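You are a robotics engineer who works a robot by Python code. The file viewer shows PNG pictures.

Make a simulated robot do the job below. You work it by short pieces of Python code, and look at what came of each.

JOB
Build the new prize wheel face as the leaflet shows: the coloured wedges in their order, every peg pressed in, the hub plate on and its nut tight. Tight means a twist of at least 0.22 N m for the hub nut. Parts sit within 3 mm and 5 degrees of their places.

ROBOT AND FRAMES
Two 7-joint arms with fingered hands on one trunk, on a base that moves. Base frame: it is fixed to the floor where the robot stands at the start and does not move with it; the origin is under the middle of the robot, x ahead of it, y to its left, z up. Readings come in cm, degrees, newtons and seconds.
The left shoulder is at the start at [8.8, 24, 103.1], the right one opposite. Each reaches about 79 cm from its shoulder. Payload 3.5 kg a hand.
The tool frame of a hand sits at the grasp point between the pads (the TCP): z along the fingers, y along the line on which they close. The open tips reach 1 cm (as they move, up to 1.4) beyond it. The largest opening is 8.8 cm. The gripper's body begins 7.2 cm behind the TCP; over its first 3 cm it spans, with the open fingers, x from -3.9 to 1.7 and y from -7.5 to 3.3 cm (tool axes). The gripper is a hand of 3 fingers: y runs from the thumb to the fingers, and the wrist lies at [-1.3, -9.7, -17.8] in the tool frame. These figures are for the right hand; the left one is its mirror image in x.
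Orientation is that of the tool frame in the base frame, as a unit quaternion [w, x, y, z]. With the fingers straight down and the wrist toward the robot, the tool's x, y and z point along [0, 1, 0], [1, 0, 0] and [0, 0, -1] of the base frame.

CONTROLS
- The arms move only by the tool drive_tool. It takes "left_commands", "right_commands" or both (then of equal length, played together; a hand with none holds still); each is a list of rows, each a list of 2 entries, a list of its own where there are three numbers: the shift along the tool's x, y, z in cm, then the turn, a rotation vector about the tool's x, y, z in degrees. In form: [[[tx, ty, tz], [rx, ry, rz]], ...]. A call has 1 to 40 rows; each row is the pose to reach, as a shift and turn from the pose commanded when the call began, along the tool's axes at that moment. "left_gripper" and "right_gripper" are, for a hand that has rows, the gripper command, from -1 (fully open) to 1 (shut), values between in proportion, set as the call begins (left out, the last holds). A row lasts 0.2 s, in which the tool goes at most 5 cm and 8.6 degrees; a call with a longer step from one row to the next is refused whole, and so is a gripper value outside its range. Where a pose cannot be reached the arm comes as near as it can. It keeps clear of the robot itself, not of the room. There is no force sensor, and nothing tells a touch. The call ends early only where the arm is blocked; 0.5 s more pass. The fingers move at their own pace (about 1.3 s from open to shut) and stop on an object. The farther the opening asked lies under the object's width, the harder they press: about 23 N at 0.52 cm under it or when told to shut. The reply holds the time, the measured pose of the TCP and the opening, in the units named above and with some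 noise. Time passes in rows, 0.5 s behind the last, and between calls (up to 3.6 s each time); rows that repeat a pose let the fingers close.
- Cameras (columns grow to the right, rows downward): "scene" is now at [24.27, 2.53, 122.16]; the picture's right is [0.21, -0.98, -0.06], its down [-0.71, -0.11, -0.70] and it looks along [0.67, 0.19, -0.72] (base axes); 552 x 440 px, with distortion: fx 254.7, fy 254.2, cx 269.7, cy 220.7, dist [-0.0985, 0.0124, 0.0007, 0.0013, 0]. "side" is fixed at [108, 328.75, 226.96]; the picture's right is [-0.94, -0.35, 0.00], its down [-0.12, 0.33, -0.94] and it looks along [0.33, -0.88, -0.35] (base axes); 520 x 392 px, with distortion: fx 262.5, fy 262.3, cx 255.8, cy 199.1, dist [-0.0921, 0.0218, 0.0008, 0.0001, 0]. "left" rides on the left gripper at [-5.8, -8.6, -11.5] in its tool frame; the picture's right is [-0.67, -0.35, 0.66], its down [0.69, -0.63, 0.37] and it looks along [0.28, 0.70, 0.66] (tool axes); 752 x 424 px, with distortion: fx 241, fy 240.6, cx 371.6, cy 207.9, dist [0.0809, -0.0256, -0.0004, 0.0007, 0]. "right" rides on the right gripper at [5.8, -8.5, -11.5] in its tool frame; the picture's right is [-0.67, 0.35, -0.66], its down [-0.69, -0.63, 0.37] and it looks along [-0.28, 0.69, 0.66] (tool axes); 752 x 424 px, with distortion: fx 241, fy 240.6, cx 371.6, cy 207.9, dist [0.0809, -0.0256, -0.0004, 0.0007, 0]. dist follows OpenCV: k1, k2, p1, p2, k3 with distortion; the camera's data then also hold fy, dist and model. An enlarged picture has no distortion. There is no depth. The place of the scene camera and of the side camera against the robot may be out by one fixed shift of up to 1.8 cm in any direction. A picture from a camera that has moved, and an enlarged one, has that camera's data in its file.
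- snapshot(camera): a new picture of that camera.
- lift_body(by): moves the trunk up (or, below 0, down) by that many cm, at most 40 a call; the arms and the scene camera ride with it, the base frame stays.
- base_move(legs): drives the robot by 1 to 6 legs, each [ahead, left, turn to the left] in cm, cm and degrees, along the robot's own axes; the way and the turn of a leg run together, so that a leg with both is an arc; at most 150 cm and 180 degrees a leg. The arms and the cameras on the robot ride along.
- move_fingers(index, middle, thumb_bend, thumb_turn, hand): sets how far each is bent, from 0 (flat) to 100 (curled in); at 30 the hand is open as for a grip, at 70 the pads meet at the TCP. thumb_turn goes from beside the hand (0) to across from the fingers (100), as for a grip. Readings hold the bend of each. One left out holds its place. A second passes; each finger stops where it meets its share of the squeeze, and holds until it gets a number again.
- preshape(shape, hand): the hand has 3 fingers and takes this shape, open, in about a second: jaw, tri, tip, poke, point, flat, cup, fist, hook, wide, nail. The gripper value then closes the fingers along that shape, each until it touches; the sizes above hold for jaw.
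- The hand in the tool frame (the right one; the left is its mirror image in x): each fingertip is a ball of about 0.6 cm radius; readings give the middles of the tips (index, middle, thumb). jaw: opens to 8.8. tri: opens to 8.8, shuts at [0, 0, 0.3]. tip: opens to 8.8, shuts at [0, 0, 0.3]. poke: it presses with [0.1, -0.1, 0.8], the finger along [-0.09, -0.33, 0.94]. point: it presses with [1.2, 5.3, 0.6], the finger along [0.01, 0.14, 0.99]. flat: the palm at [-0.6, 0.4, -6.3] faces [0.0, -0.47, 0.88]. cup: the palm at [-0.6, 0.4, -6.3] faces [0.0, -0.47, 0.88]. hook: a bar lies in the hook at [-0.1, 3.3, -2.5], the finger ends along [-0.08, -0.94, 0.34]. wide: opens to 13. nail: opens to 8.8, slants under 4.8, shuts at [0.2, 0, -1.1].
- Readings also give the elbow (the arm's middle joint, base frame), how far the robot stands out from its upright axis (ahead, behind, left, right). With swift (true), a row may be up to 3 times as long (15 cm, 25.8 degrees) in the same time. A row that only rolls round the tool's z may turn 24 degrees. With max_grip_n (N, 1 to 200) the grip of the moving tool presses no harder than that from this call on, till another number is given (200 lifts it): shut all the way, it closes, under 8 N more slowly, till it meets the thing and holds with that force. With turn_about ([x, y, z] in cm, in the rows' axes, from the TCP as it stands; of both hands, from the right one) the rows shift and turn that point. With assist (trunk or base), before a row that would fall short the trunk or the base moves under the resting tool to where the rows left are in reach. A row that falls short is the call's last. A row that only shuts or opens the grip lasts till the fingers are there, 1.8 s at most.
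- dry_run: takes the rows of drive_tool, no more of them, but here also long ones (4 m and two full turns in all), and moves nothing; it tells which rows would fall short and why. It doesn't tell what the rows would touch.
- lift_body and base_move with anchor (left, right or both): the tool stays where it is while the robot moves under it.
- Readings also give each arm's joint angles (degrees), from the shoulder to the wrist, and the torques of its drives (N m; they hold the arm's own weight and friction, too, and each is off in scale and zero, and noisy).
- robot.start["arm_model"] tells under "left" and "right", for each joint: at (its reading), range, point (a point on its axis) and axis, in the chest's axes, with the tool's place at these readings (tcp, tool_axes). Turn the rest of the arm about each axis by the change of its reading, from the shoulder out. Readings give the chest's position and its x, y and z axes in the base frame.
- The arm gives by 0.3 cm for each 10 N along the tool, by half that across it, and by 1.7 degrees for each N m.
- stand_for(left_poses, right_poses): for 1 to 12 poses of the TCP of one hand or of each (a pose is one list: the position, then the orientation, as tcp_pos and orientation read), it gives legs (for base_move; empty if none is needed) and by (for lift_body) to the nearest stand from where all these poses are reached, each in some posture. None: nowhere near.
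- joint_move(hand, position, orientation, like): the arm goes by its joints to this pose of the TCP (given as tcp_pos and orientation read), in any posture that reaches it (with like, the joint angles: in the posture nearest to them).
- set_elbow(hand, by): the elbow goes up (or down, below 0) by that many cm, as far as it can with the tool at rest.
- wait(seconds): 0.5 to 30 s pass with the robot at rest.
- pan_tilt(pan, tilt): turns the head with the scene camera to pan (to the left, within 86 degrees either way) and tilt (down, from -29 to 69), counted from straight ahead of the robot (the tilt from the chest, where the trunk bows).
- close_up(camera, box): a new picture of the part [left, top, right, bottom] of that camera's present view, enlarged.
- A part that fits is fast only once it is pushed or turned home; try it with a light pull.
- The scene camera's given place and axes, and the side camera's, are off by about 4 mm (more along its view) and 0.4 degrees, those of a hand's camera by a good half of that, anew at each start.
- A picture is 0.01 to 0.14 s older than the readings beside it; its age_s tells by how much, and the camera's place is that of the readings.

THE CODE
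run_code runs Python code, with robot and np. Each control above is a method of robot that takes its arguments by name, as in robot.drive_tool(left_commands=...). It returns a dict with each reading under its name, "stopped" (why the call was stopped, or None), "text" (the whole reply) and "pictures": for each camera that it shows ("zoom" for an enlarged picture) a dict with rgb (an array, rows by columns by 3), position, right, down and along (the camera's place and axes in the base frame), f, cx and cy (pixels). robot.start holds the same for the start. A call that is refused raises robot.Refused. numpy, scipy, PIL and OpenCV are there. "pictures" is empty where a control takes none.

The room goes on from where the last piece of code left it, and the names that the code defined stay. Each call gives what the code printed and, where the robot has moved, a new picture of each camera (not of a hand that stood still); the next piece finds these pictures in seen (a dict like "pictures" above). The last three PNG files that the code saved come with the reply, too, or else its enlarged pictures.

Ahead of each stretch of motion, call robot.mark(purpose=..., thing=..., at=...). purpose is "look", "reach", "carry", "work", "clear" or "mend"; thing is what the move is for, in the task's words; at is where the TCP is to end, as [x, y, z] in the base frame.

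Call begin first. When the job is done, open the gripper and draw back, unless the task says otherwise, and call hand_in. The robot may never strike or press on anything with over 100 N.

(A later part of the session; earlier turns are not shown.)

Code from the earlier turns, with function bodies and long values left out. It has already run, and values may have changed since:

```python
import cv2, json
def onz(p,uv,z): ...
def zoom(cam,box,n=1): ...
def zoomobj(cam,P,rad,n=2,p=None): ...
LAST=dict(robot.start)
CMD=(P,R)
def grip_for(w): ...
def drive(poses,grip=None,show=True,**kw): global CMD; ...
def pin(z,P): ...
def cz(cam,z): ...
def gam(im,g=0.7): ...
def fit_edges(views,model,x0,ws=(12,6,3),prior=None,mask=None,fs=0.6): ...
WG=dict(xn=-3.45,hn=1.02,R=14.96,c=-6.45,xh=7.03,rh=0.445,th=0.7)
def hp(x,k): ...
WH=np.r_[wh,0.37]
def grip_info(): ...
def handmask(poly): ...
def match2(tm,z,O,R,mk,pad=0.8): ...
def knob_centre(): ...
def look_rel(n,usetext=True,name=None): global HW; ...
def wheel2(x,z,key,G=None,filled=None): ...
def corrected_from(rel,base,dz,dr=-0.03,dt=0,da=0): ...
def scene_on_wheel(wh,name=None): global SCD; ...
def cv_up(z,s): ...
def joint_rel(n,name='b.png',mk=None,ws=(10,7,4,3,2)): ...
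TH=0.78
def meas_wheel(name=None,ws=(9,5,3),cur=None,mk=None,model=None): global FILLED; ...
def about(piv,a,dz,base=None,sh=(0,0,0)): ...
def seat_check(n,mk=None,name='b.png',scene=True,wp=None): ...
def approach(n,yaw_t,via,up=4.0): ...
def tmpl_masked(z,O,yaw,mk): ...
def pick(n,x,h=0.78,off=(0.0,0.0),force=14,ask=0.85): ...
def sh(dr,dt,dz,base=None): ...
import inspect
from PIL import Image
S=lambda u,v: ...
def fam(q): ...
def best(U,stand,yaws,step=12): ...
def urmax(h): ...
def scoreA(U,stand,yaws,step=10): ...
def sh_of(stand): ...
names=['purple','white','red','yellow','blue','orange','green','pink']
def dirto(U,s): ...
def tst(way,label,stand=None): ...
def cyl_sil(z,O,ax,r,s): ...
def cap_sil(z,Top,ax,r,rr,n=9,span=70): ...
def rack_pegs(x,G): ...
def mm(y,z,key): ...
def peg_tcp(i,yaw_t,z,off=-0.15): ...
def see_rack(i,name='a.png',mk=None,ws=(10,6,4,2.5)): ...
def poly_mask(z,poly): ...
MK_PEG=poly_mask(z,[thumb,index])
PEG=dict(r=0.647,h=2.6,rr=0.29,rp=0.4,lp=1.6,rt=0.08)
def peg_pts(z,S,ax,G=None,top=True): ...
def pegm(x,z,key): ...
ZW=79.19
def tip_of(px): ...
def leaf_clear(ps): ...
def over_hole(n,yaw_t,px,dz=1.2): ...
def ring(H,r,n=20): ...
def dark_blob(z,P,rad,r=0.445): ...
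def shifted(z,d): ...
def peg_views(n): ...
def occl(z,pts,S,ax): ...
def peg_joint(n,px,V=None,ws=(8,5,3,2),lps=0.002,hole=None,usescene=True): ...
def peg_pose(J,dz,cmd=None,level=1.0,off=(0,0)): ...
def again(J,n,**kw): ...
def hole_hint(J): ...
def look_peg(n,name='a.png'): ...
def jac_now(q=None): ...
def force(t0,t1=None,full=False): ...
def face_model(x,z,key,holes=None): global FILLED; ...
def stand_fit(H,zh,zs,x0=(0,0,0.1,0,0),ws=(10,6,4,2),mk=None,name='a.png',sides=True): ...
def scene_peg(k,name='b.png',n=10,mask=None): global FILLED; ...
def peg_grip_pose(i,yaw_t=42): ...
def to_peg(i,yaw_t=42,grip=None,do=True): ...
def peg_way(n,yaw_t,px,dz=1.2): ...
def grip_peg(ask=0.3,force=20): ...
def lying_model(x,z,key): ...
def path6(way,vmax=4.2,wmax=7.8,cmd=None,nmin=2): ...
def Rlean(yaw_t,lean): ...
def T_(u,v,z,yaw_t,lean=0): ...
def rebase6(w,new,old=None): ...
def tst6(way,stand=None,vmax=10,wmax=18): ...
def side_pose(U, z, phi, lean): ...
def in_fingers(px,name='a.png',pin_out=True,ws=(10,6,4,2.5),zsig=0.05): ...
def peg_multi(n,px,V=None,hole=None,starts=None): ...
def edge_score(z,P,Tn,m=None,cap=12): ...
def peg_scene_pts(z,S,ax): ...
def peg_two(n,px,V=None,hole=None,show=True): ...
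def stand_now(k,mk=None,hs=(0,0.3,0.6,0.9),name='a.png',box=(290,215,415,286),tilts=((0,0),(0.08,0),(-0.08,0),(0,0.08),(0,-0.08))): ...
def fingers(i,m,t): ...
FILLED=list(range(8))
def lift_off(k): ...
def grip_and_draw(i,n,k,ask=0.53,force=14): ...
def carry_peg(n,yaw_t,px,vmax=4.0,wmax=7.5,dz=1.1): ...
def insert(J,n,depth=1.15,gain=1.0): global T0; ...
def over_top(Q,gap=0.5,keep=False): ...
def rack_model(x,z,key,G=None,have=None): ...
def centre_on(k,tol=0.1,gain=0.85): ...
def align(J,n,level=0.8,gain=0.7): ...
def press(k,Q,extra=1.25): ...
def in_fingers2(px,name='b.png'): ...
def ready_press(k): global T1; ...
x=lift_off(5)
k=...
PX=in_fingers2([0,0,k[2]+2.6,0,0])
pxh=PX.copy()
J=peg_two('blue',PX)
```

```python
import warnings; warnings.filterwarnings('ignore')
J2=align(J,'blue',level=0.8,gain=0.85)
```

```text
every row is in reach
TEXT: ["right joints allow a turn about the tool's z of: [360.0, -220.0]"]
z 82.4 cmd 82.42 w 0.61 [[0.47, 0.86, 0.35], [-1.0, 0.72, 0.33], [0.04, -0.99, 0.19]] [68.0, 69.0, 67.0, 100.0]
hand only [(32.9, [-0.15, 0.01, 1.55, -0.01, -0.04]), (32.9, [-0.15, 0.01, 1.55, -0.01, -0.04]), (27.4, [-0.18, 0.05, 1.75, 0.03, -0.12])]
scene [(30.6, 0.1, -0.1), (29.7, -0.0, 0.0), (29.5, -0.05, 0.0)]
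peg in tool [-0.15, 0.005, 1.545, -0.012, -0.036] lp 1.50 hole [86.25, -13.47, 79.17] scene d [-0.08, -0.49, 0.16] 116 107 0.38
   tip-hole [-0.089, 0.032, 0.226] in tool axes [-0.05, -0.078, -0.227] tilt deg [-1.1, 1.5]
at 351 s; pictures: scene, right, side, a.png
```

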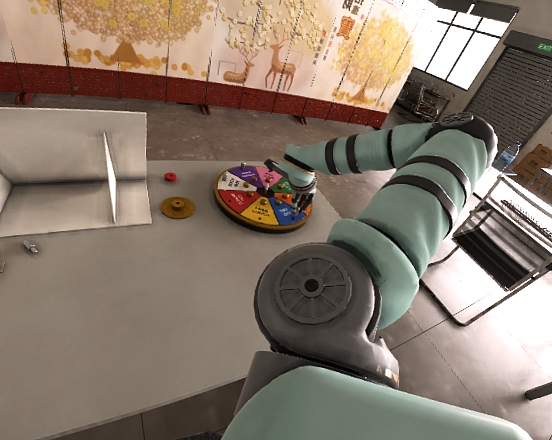

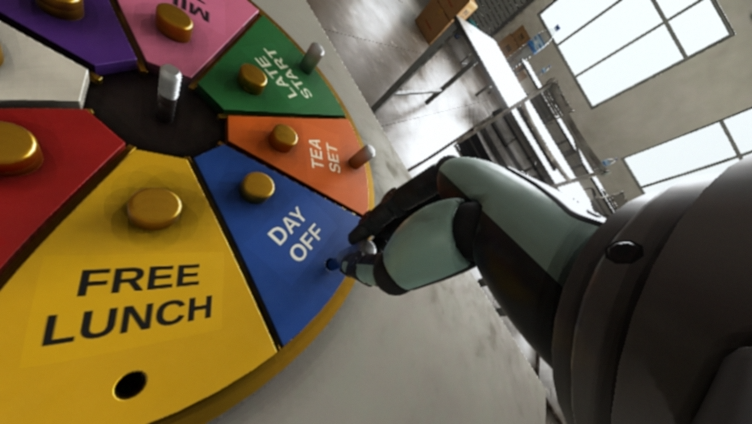

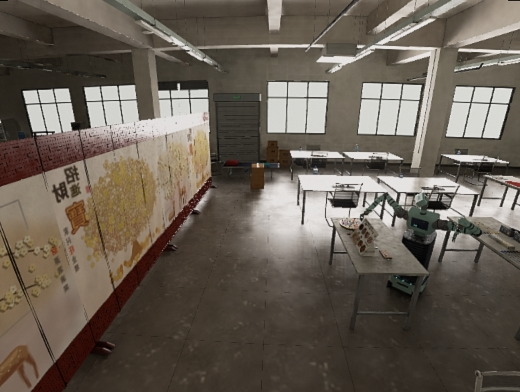

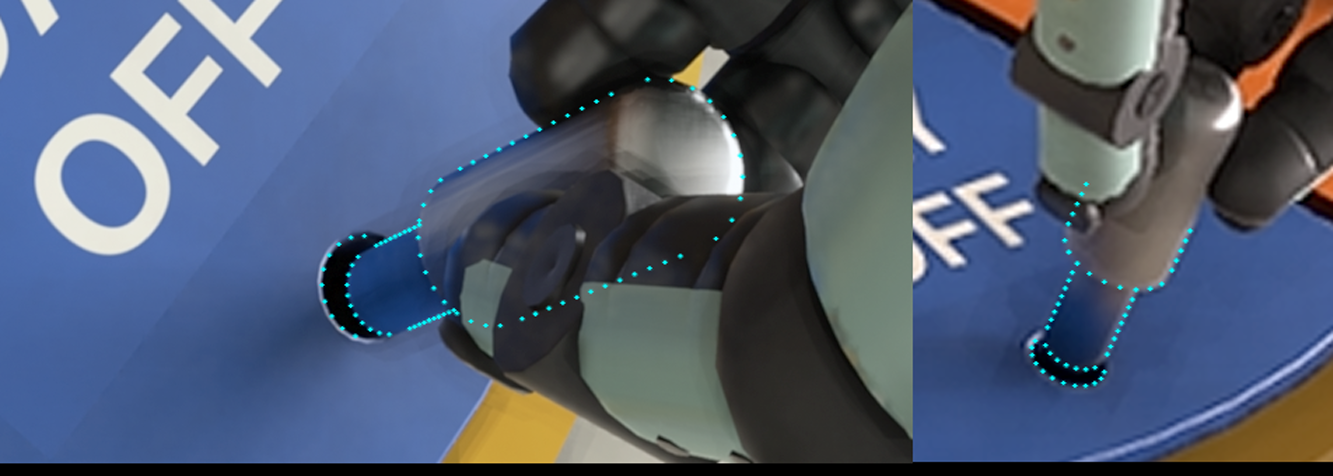

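```python
insert(J2,'blue',gain=0.9,depth=1.1)
```

```text
TEXT: ["right joints allow a turn about the tool's z of: [360.0, -220.0]"]
z 81.26 cmd 81.1 w 0.71 [[0.47, 0.86, 0.35], [-0.79, 0.77, 0.34], [0.04, -0.99, 0.19]] [68.0, 69.0, 66.0, 100.0]
force [-1.25  0.27  6.46]
at 352 s; pictures: scene, right, side, a.png
```

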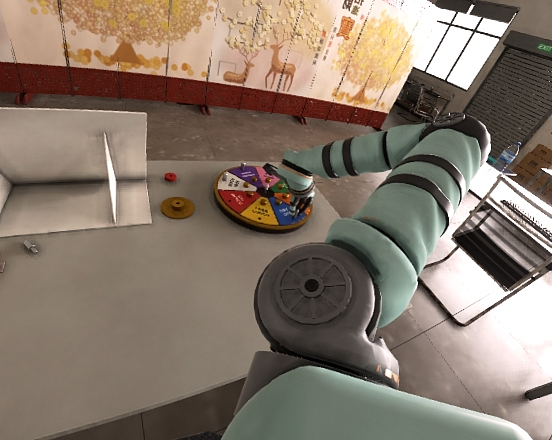

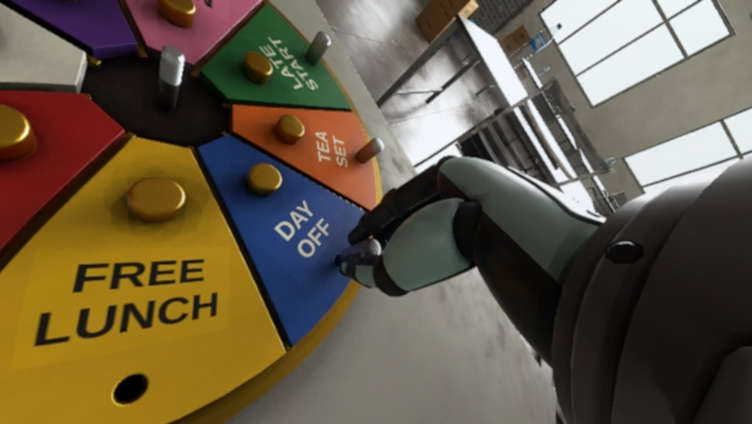

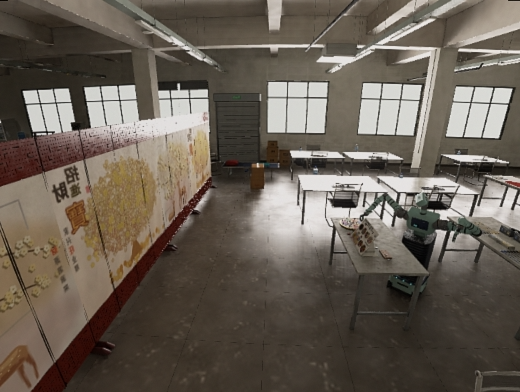

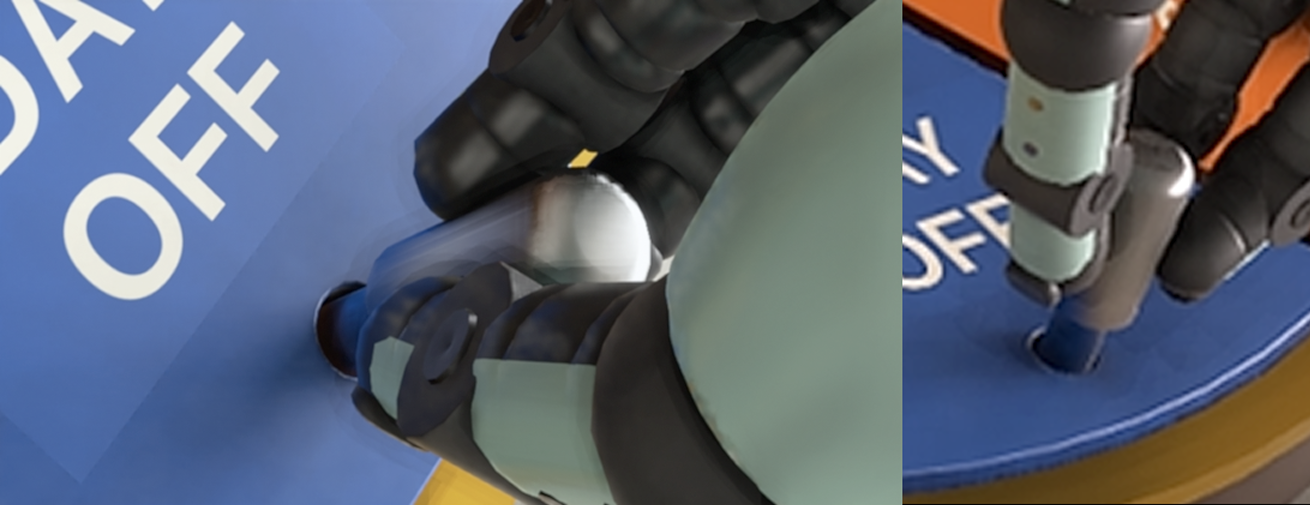

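```python
PEGGED=[0,1,7,6,5,4]
exec(inspect.getsource(ready_press).replace("hs=(0.5,0.8)","hs=(0.6,0.85,1.1)"))
Q2,ok=ready_press(4); print(ok)
```

```text
TEXT: ["right joints allow a turn about the tool's z of: [360.0, -220.0]"]
z 81.16 cmd 81.1 w 2.05 [[0.48, 1.58, 0.24], [-0.86, 1.62, 0.3], [-0.09, -1.62, 0.16]] [61.0, 62.0, 61.0, 100.0]
wheel [97.669, -6.298, 32.302, 78.335] 112 106 0.48 [106, 106, 104, 104, 104, 86, 74, 74, 67, 67, 67]
scene on wheel [ 0.2   0.39 -0.26  0.04  0.06 -0.  ] 132 124 0.33
[(61.1, [0.01, -0.02, 1.01, 0.0, -0.03]), (61.1, [0.01, -0.02, 1.01, 0.0, -0.03]), (61.1, [0.01, -0.02, 1.01, 0.0, -0.03])]
shoulder-hole [0.006, -0.014, 1.016] tilt [0.1, -1.4] 66 63 0.46
top in tool [-0.11 -0.04 -1.62] axis in tool [-0.03  0.02  1.  ]
not in far enough
False
at 353 s; pictures: scene, right, side, a.png
```

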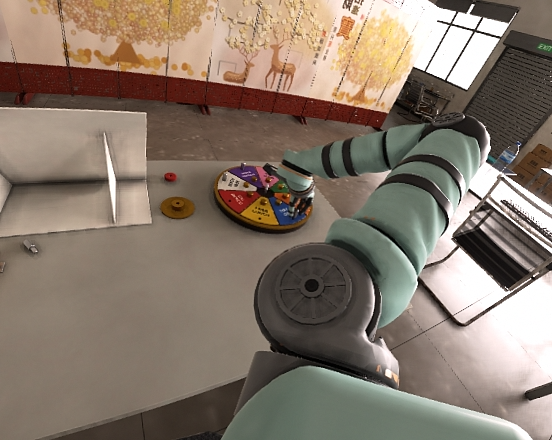

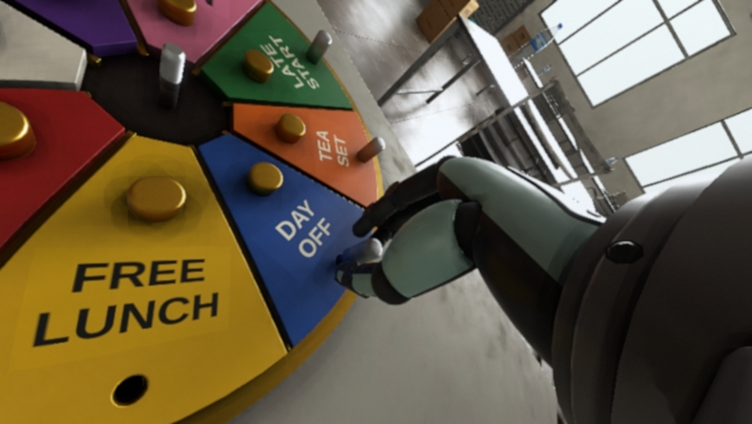

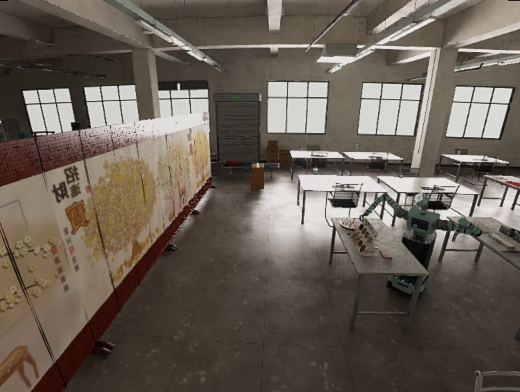

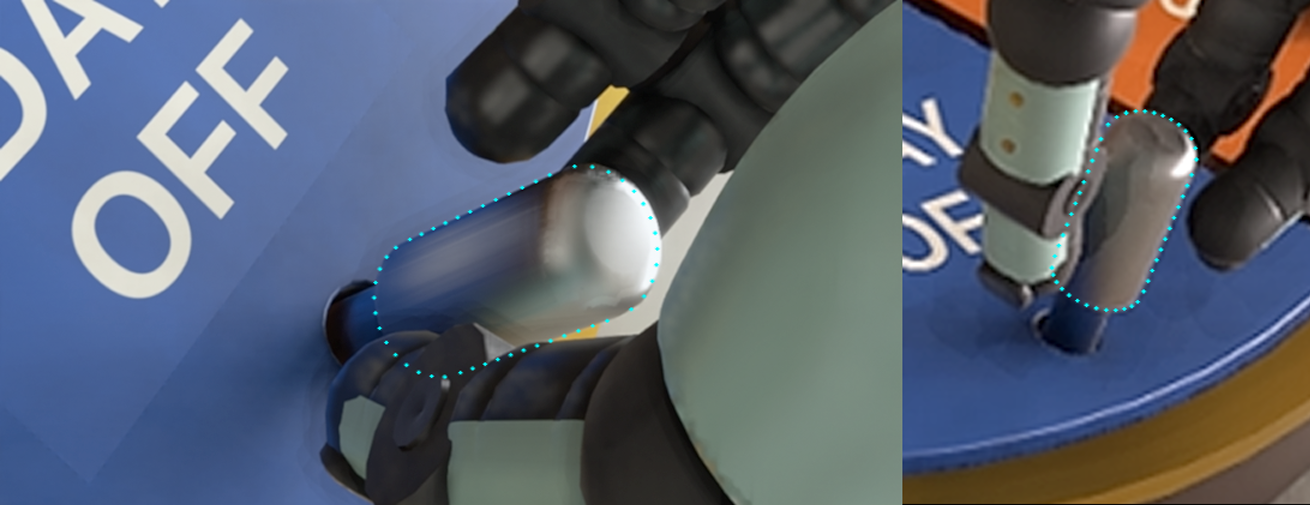

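```python
z=cz('right',zoom('right',(70,354,195,424),12)); im=gam(z['rgb'],0.45)
H3=np.array([*hp(WH,3)[:2],ZW]); u,sc=dark_blob(z,H3,0.6); Hh=onz(z,u,ZW); print(Hh,H3,z['position'])
im2=cv2.resize(im,None,fx=1.6,fy=1.6,interpolation=cv2.INTER_CUBIC); z2=cv_up(z,2); im3=gam(z2['rgb'],0.4)
for dz,r,col in ((0,0.445,(0,255,255)),(-0.5,0.445,(255,0,255)),(-0.8,0.445,(0,255,0))): 
    for p in pin(z2,ring(Hh+[0,0,dz],r,24)[0]): cv2.circle(im3,tuple(np.round(p).astype(int).tolist()),1,col,-1)
c=pin(z2,Hh)[0].astype(int); Image.fromarray(np.hstack([gam(z2['rgb'],0.4)[c[1]-250:c[1]+250,c[0]-280:c[0]+280],im3[c[1]-250:c[1]+250,c[0]-280:c[0]+280]])).save('a.png')
print(WG,TH)
x=scene_peg(4,'c.png')[0]
```

```text
[84.51 -3.38 79.19] [84.6  -3.29 79.19] [85.81 -3.33 92.9 ]
{'xn': -3.45, 'hn': 1.02, 'R': 14.96, 'c': -6.45, 'xh': 7.03, 'rh': 0.445, 'th': 0.7} 0.78
scene on wheel [ 0.11  0.38 -0.31  0.04  0.06 -0.  ] 133 125 0.3
scene peg blue side 0.090 height 0.160 lean -2.5 35 32 0.52
at 353 s; pictures: a.png, c.png
```

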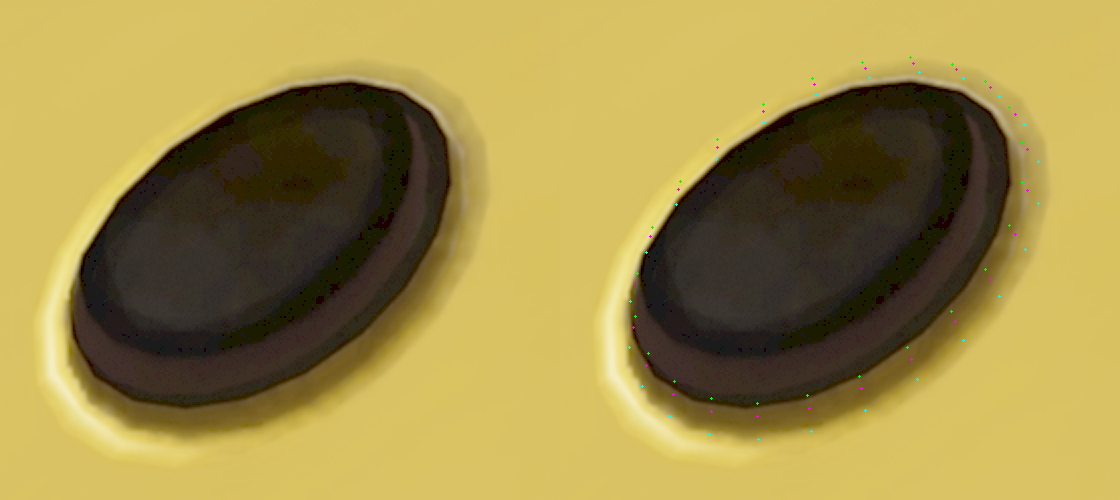

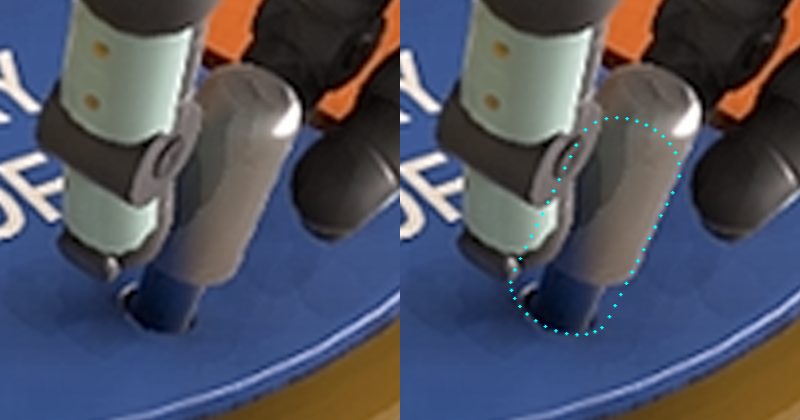

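```python
Q=Q2; over_top(Q); T1=LAST['right_joint torques']
Q2=stand_now(4,mk=MK_PEG,hs=(Q['x'][2],0.75),name='b.png')
```

```text
every row is in reach
TEXT: ["right joints allow a turn about the tool's z of: [360.0, -220.0]"]
TEXT: ["right joints allow a turn about the tool's z of: [360.0, -220.0]"]
z 83.91 cmd 83.95 w 0.0 [[0.61, 0.19, 0.39], [-0.95, 0.18, 0.17], [-0.17, -0.32, 0.12]] [71.0, 71.0, 70.0, 100.0]
wheel [97.706, -6.295, 32.512, 78.287] 125 110 0.45 [110, 110, 110, 110, 110, 108, 107, 107, 107, 63, 62]
scene on wheel [ 0.16  0.39 -0.21  0.04  0.06 -0.  ] 153 146 0.27
[(64.3, [-0.03, 0.05, 1.01, 0.01, -0.01]), (64.3, [-0.03, 0.05, 1.01, 0.01, -0.01]), (64.3, [-0.03, 0.05, 1.01, 0.01, -0.01])]
shoulder-hole [-0.03, 0.049, 1.006] tilt [0.4, -0.8] 84 82 0.34
top in tool [-0.25  0.12  1.2 ] axis in tool [-0.    0.01  1.  ]
at 355 s; pictures: scene, right, side, b.png
```

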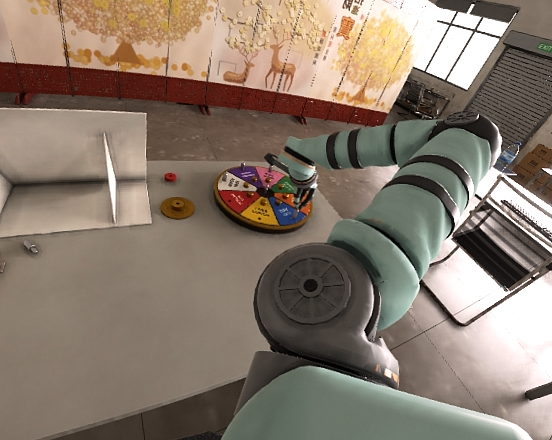

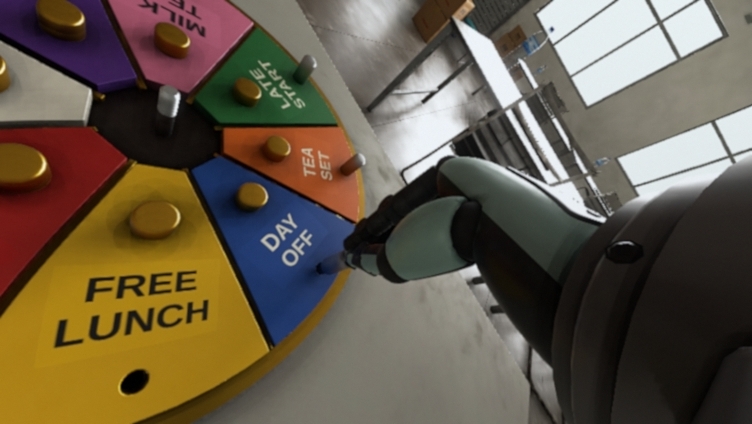

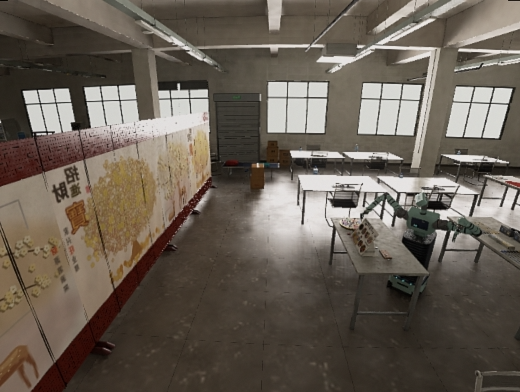

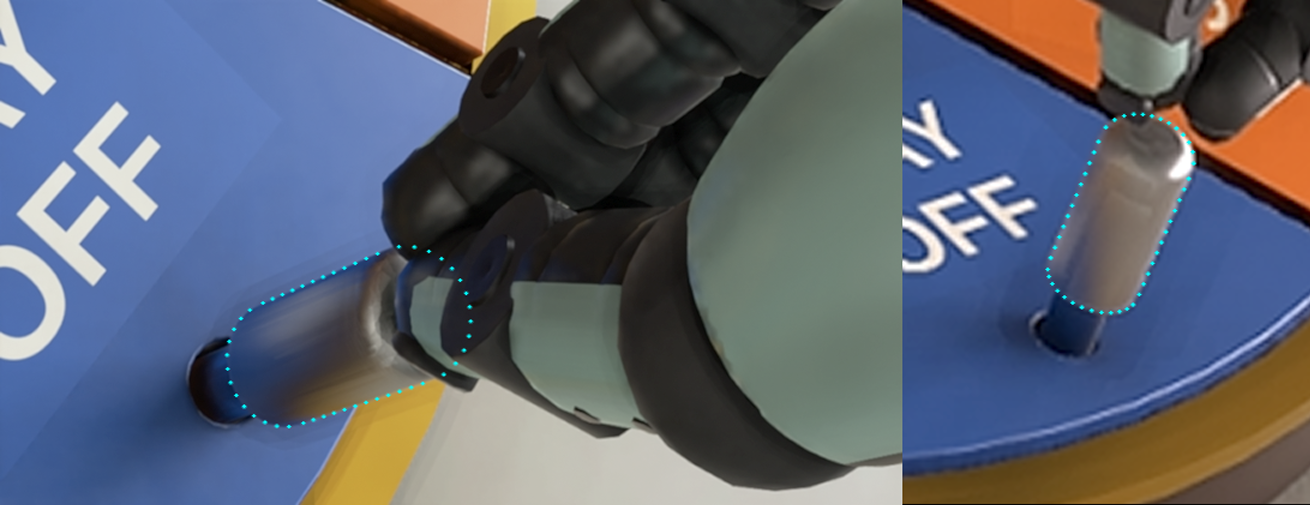

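```python
def scene_peg2(k,hs=(0,0.2,0.4,0.6,0.8,1.0),name='c.png'):
    global FILLED
    FILLED=list(range(8)); fix=scene_on_wheel(WH); H=np.array([*hp(WH,k)[:2],ZW]); zs=fix(zoomobj('scene',H+[0,0,1.5],3,10))
    e=np.cross([0,0,1.],H-zs['position']); e/=np.linalg.norm(e)
    def model(x,z,key):
        S=H+x[0]*e+[0,0,x[1]]; ax=np.array([0,0,-1.0])-x[2]*e; ax/=np.linalg.norm(ax)
        a=[cyl_sil(z,S,ax,PEG['r'],-np.linspace(0.1,PEG['h']-0.4,12)),cap_sil(z,S,ax,PEG['r'],0.03,13,75),cap_sil(z,S-ax*PEG['h'],-ax,PEG['r'],PEG['rr'],13,80)]
        return np.vstack([b[0] for b in a]),np.vstack([b[1] for b in a]),None
    res=[fit_edges([zs],model,[0,h0,0],ws=(4,3,2),prior=lambda x:np.array(x)/[0.1,2,0.05]*0.5) for h0 in hs]
    x,info=max(res,key=lambda r:r[1]['inl']-r[1]['rms'])
    print('scene peg',names[k],'side %.3f height %.3f lean %.1f'%(x[0],x[1],np.degrees(x[2])),info['n'],info['inl'],round(info['rms'],2))
    zs2=cv_up(zs,4); im=gam(zs2['rgb'],0.8); im0=im.copy()
    for u in pin(zs2,model(x,zs,None)[0]): cv2.circle(im,tuple(np.round(u*16).astype(int).tolist()),18,(0,255,255),-1,cv2.LINE_AA,4)
    c=pin(zs2,H+[0,0,1.8])[0].astype(int); sl=np.s_[max(c[1]-220,0):c[1]+200,max(c[0]-200,0):c[0]+200]
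    if name: Image.fromarray(np.hstack([im0[sl],im[sl]])).save(name)
    return x,zs
scene_peg=scene_peg2
P,R=CMD; e=R@[-0.03,0.05,0]
drive([(P+e-[0,0,d],R) for d in (0.4,0.7,0.95,1.2)],show=False); grip_info(); print(force(T1)[0]); x=scene_peg(4)[0]; look_peg('blue')
```

```text
TEXT: ["right joints allow a turn about the tool's z of: [360.0, -220.0]"]
z 82.83 cmd 82.75 w 0.0 [[0.5, -0.18, 0.27], [-0.59, 0.05, 0.3], [-0.1, 0.16, 0.14]] [72.0, 71.0, 70.0, 100.0]
[ 1.81 -0.13  2.36]
scene on wheel [ 0.1   0.37 -0.32  0.04  0.06 -0.  ] 142 137 0.25
scene peg blue side 0.207 height 0.658 lean -0.3 34 31 0.51
at 356 s; pictures: scene, right, side, c.png, a.png
```

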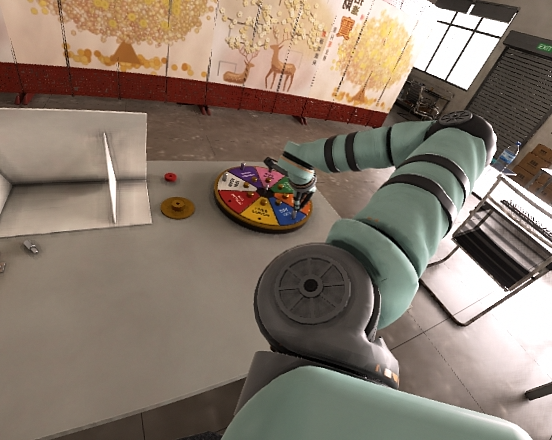

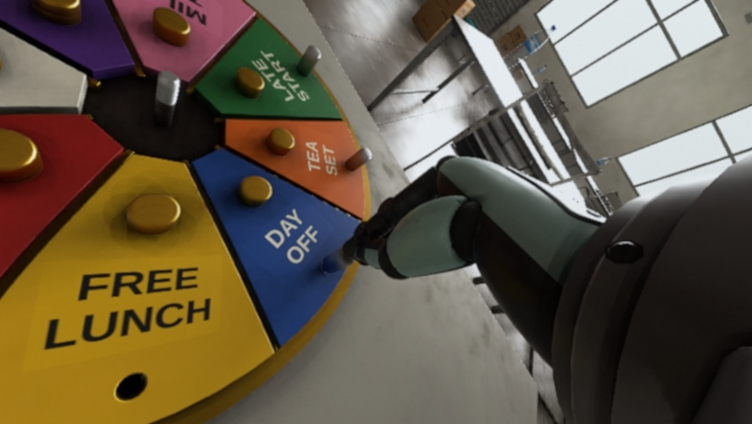

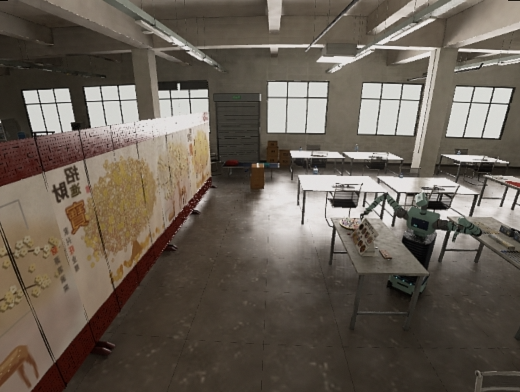

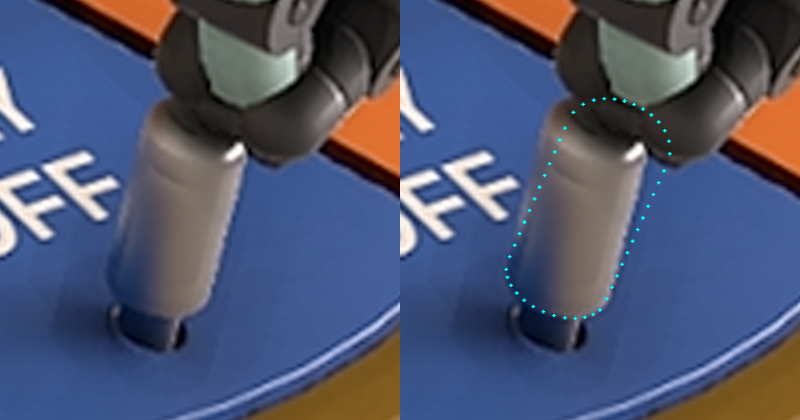

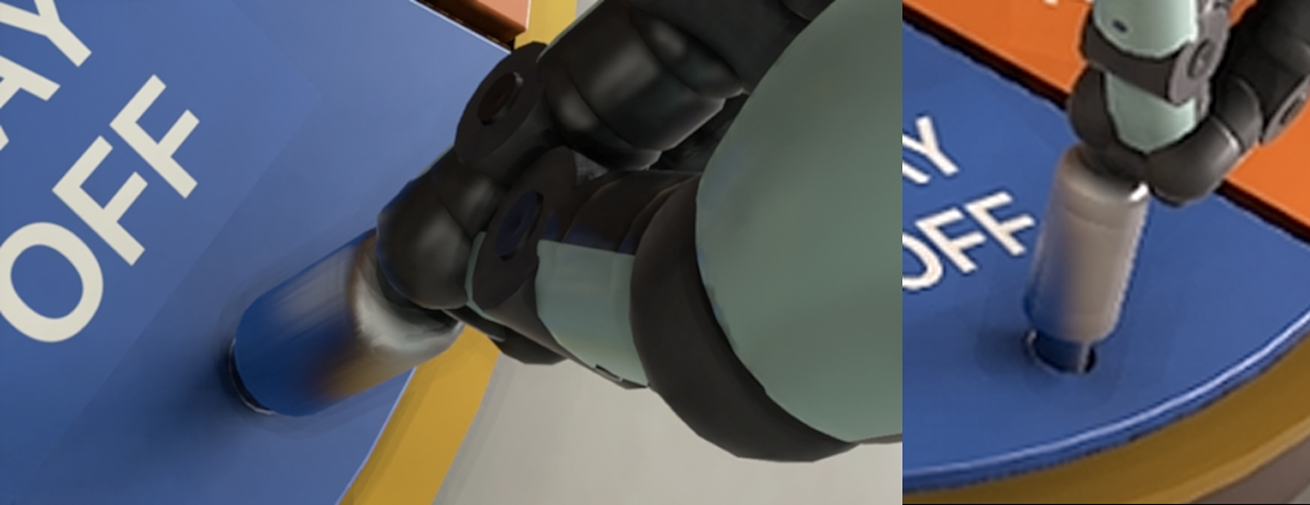

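```python
Q3=stand_now(4,mk=MK_PEG,hs=(0.6,0.8),tilts=((0,0),(-0.1,-0.08),(-0.15,-0.05),(-0.05,-0.15),(-0.15,0.05),(-0.12,-0.12)))
print('tip',Q3['S']+1.5*Q3['ax']-Q3['H'])
```

```text
wheel [97.679, -6.285, 32.304, 78.295] 126 118 0.43 [118, 118, 118, 118, 118, 118, 118, 117, 72, 68, 68]
scene on wheel [ 0.18  0.38 -0.22  0.04  0.06 -0.  ] 141 136 0.26
[(58.3, [0.07, 0.16, 0.64, -0.05, -0.11]), (57.8, [0.07, 0.17, 0.65, -0.06, -0.11]), (57.8, [0.07, 0.17, 0.65, -0.06, -0.11])]
shoulder-hole [0.071, 0.165, 0.647] tilt [-3.1, -6.3] 80 74 0.51
top in tool [ 0.23 -0.17  0.56] axis in tool [-0.11  0.05  0.99]
tip [-0.01  0.   -0.84]
at 356 s; pictures: a.png
```

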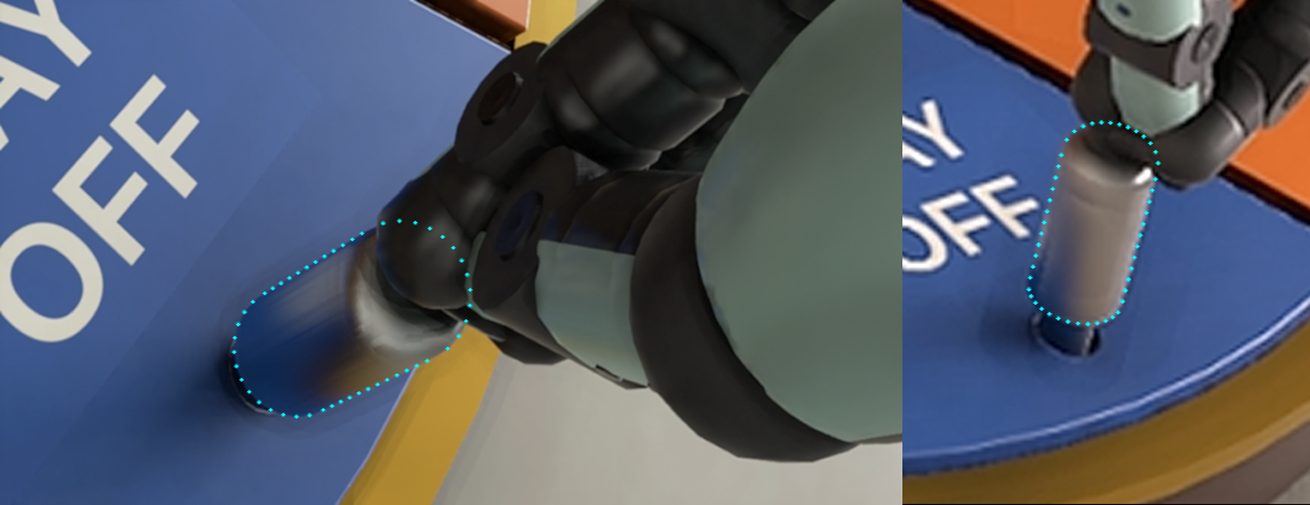

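```python
P,R=CMD; up=0.75*np.r_[(Q3['H']-Q3['top'])[:2],0]
drive([(P+up*f-[0,0,d],R) for f,d in ((0.4,0.1),(0.8,0.3),(1,0.6),(1,0.9))],show=False); grip_info(); print(force(T1)[0]); x=scene_peg(4)[0]; look_peg('blue')
```

```text
TEXT: ["right joints allow a turn about the tool's z of: [360.0, -220.0]"]
z 82.22 cmd 81.85 w 0.0 [[0.5, -0.18, 0.27], [-0.64, 0.21, 0.25], [-0.1, 0.16, 0.14]] [72.0, 71.0, 70.0, 100.0]
[ 0.78 -0.62 10.67]
scene on wheel [ 0.11  0.38 -0.32  0.04  0.06  0.  ] 135 128 0.3
scene peg blue side 0.041 height 0.004 lean 1.6 48 42 0.52
at 357 s; pictures: scene, right, side, c.png, a.png
```

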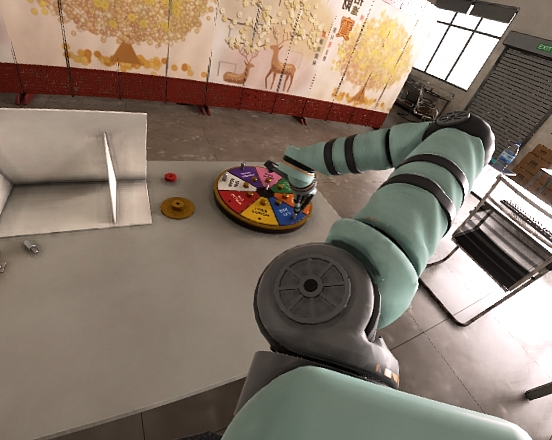

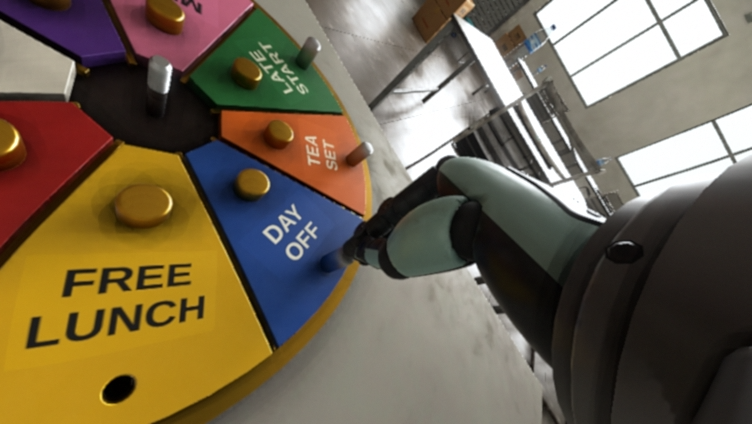

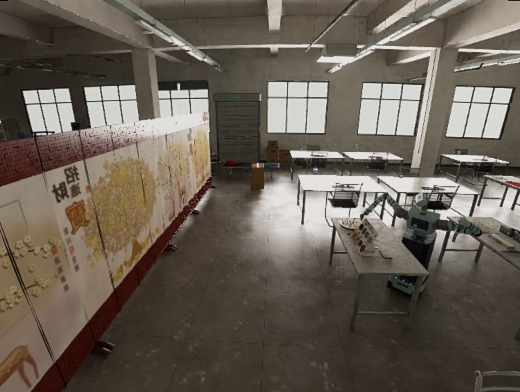

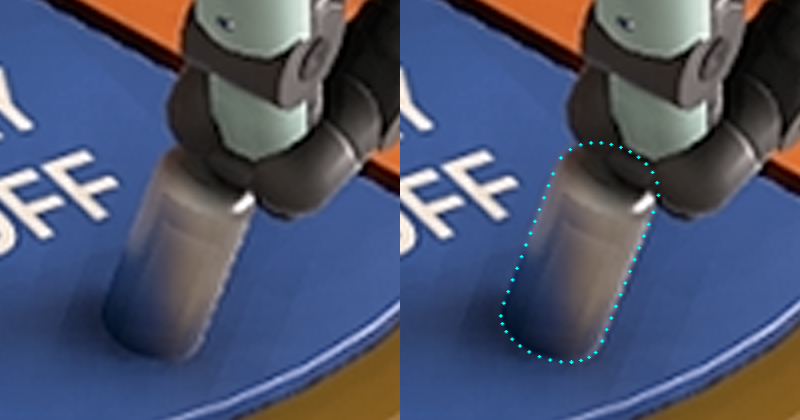

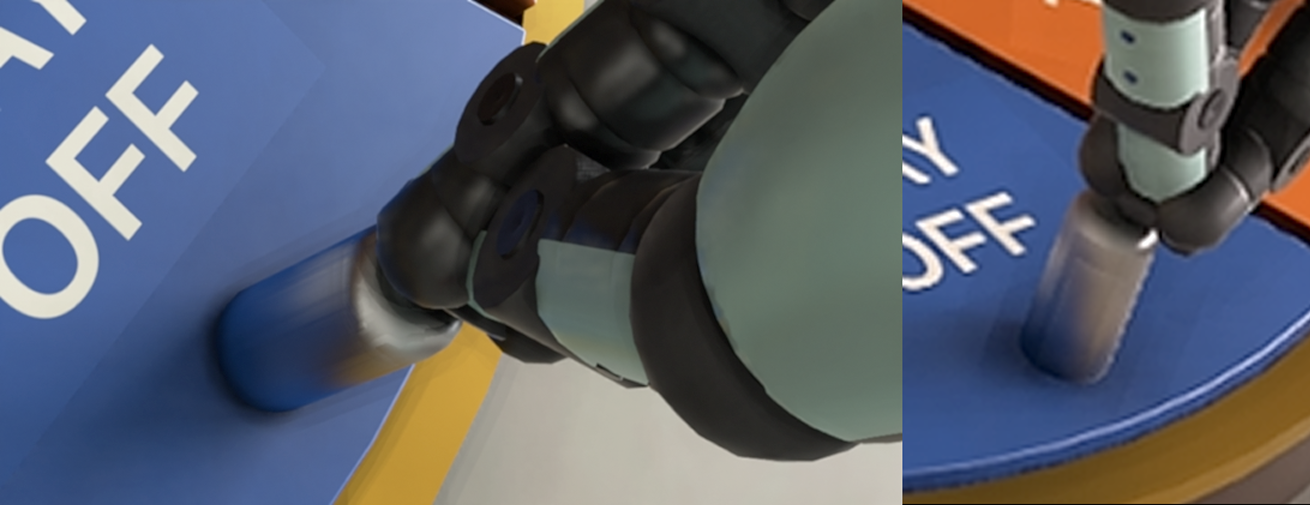

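```python
P,R=CMD; drive([(P+up/0.75*0.22-[0,0,0.25],R)],show=False); grip_info(); print(force(T1)[0]); x=scene_peg(4,hs=(0,0.2))[0]
x=lift_off(4)
Q4=stand_now(4,mk=MK_PEG,hs=(0,0.2),box=(270,215,395,286))
```

```text
TEXT: ["right joints allow a turn about the tool's z of: [360.0, -220.0]"]
z 82.32 cmd 81.6 w 0.0 [[0.5, -0.18, 0.27], [-0.64, 0.21, 0.25], [-0.1, 0.16, 0.14]] [72.0, 71.0, 70.0, 100.0]
[ 3.58 -0.51 14.38]
scene on wheel [ 0.11  0.38 -0.32  0.04  0.06 -0.  ] 138 133 0.28
scene peg blue side 0.025 height 0.004 lean -0.3 49 42 0.47
TEXT: ["right joints allow a turn about the tool's z of: [360.0, -220.0]"]
scene on wheel [ 0.12  0.38 -0.33  0.04  0.06  0.  ] 151 147 0.25
Traceback (most recent call last):
  File "code214", line 2, in <module>
    x=lift_off(4)
  File "code177", line 6, in lift_off
    return scene_peg(k,'c.png')[0]
           ~~~~~~~~~^^^^^^^^^^^
  File "code211", line 9, in scene_peg2
    res=[fit_edges([zs],model,[0,h0,0],ws=(4,3,2),prior=lambda x:np.array(x)/[0.1,2,0.05]*0.5) for h0 in hs]
         ~~~~~~~~~^^^^^^^^^^^^^^^^^^^^^^^^^^^^^^^^^^^^^^^^^^^^^^^^^^^^^^^^^^^^^^^^^^^^^^^^^^^^
  File "code31", line 18, in fit_edges
    x=np.array(x0,float)
ValueError: could not convert string to float: 'c'
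at 359 s; pictures: scene, right, side, c.png
```

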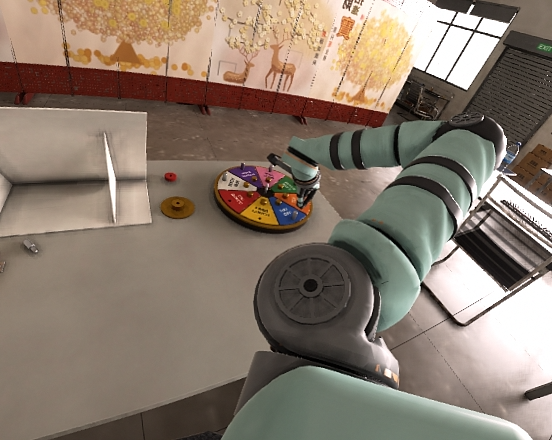

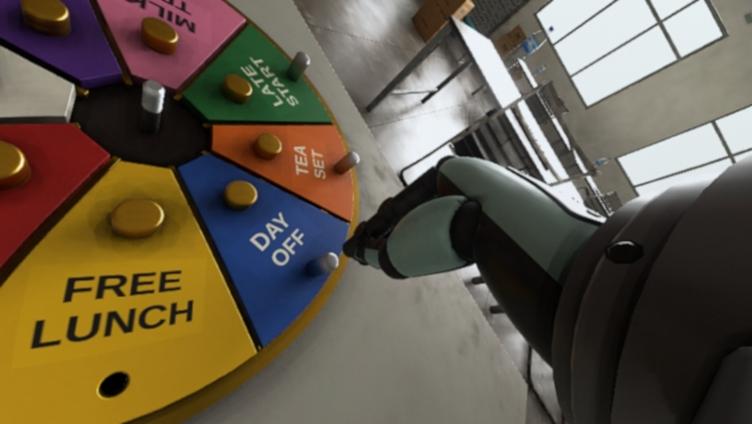

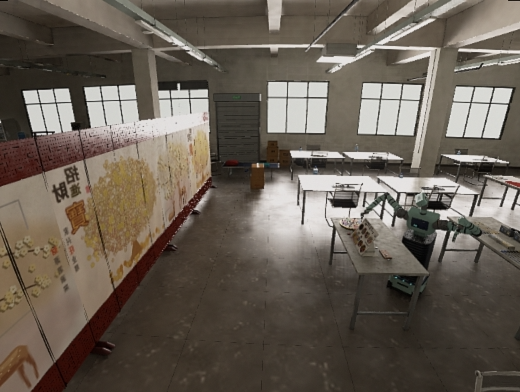

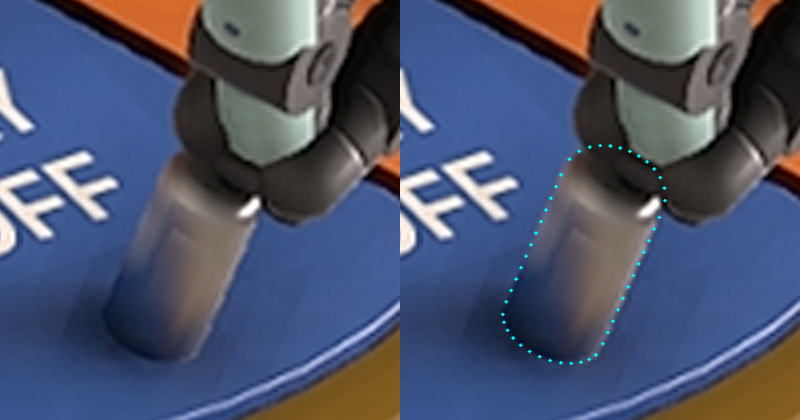

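```python
def scene_peg(k,name='c.png',hs=(0,0.2,0.4,0.6,0.8)): return scene_peg2(k,hs,name)
x=scene_peg(4)[0]
if abs(x[1])<0.08:
    PG=np.array([-0.07,0.05,-1.0])
    k=to_peg(7,yaw_t=45,grip=grip_for(2.7))
```

```text
scene on wheel [ 0.13  0.38 -0.33  0.04  0.06  0.  ] 151 147 0.25
scene peg blue side 0.025 height -0.002 lean 0.1 52 51 0.21
24 every row is in reach {'tcp': 4.4, 'cam': 7.9, 'wrist': 8.6, 'body': 2.6}
TEXT: ["right joints allow a turn about the tool's z of: [30.0, -10.0]"]
z 80.02 cmd 80.01 w 2.62 [[0.49, 1.89, 0.29], [-0.87, 1.85, 0.23], [-0.07, -1.99, 0.33]] [58.0, 58.0, 58.0, 100.0]
[95.8, 28.0, -71.8, 42.0, -136.3, 64.1, -155.0]
rack [61.14 59.04 17.07 78.31] 107 99 0.42 peg top in tool [-0.1   0.01 -0.99] tool tilt [ 0.   -0.19 -0.  ]
at 365 s; pictures: scene, right, side, c.png, a.png
```

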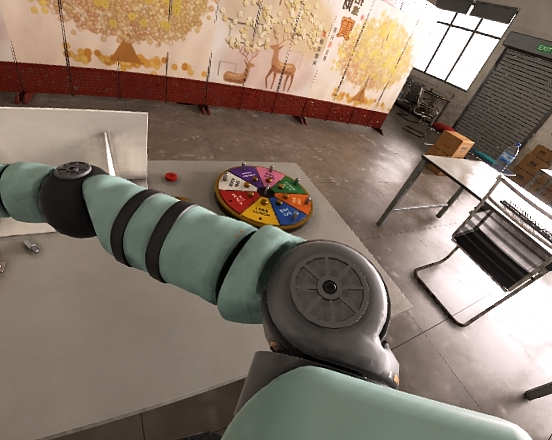

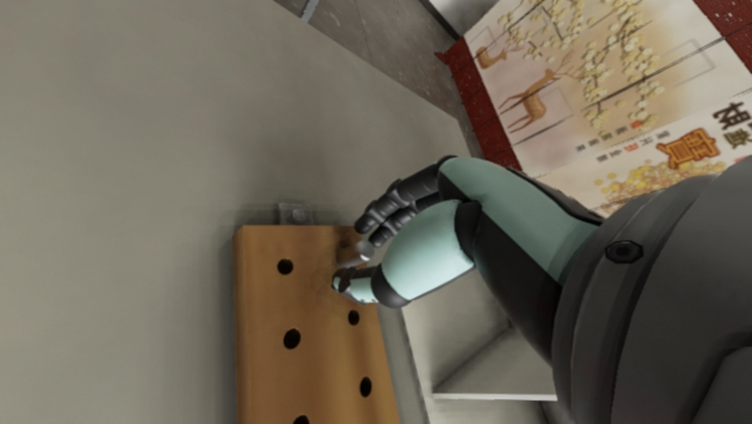

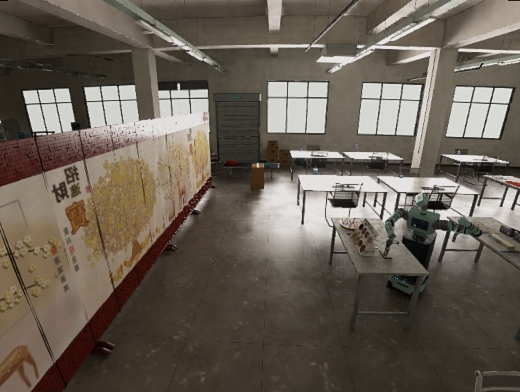

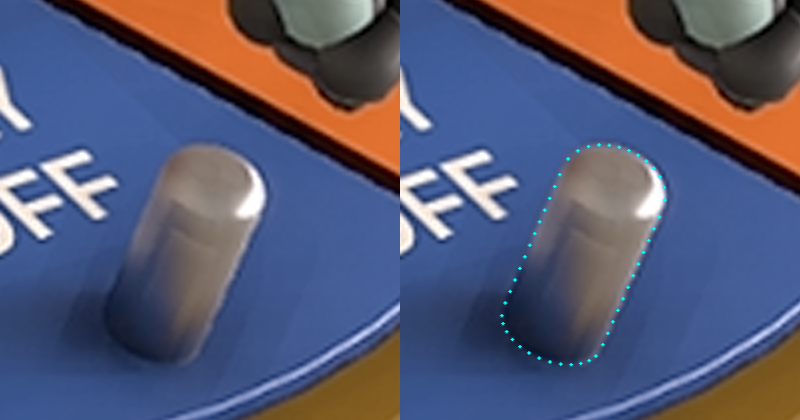

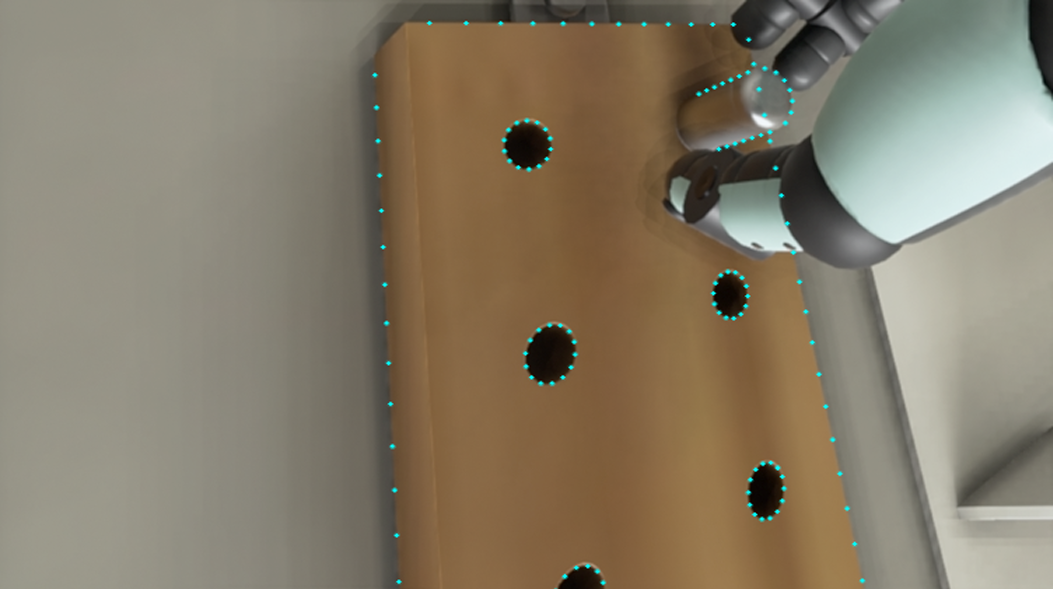

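```python
PX=grip_and_draw(7,'yellow',k); PX=in_fingers2([0,0,k[2]+2.6,0,0])
```

```text
TEXT: ["right joints allow a turn about the tool's z of: [30.0, -10.0]"]
z 79.99 cmd 80.01 w 0.87 [[0.48, 0.91, 0.32], [-1.04, 0.98, 0.29], [-0.02, -0.91, 0.27]] [68.0, 68.0, 66.0, 100.0]
   grip centre [-0.32  0.15] r 1.10 angles [ 44. 131. -74.]
peg in tool [-0.128, 0.186, 1.619, 0.076, 0.069] at tips [-0.23, 0.09, 0.3] 24 19 0.55
TEXT: ["right joints allow a turn about the tool's z of: [30.0, -10.0]"]
z 83.49 cmd 83.41 w 0.75 [[0.53, 0.82, 0.27], [-0.9, 0.9, 0.3], [-0.02, -0.91, 0.27]] [69.0, 68.0, 66.0, 100.0]
   grip centre [-0.23  0.11] r 1.04 angles [ 43. 130. -79.]
peg in tool [-0.055, 0.033, 1.413, 0.11, 0.059] at tips [-0.18, -0.03, 0.3] 43 26 0.57
peg in tool [-0.13, 0.024, 1.515, 0.031, -0.045] at tips [-0.17, 0.08, 0.3] 52 51 0.32
at 367 s; pictures: scene, right, side, b.png
```

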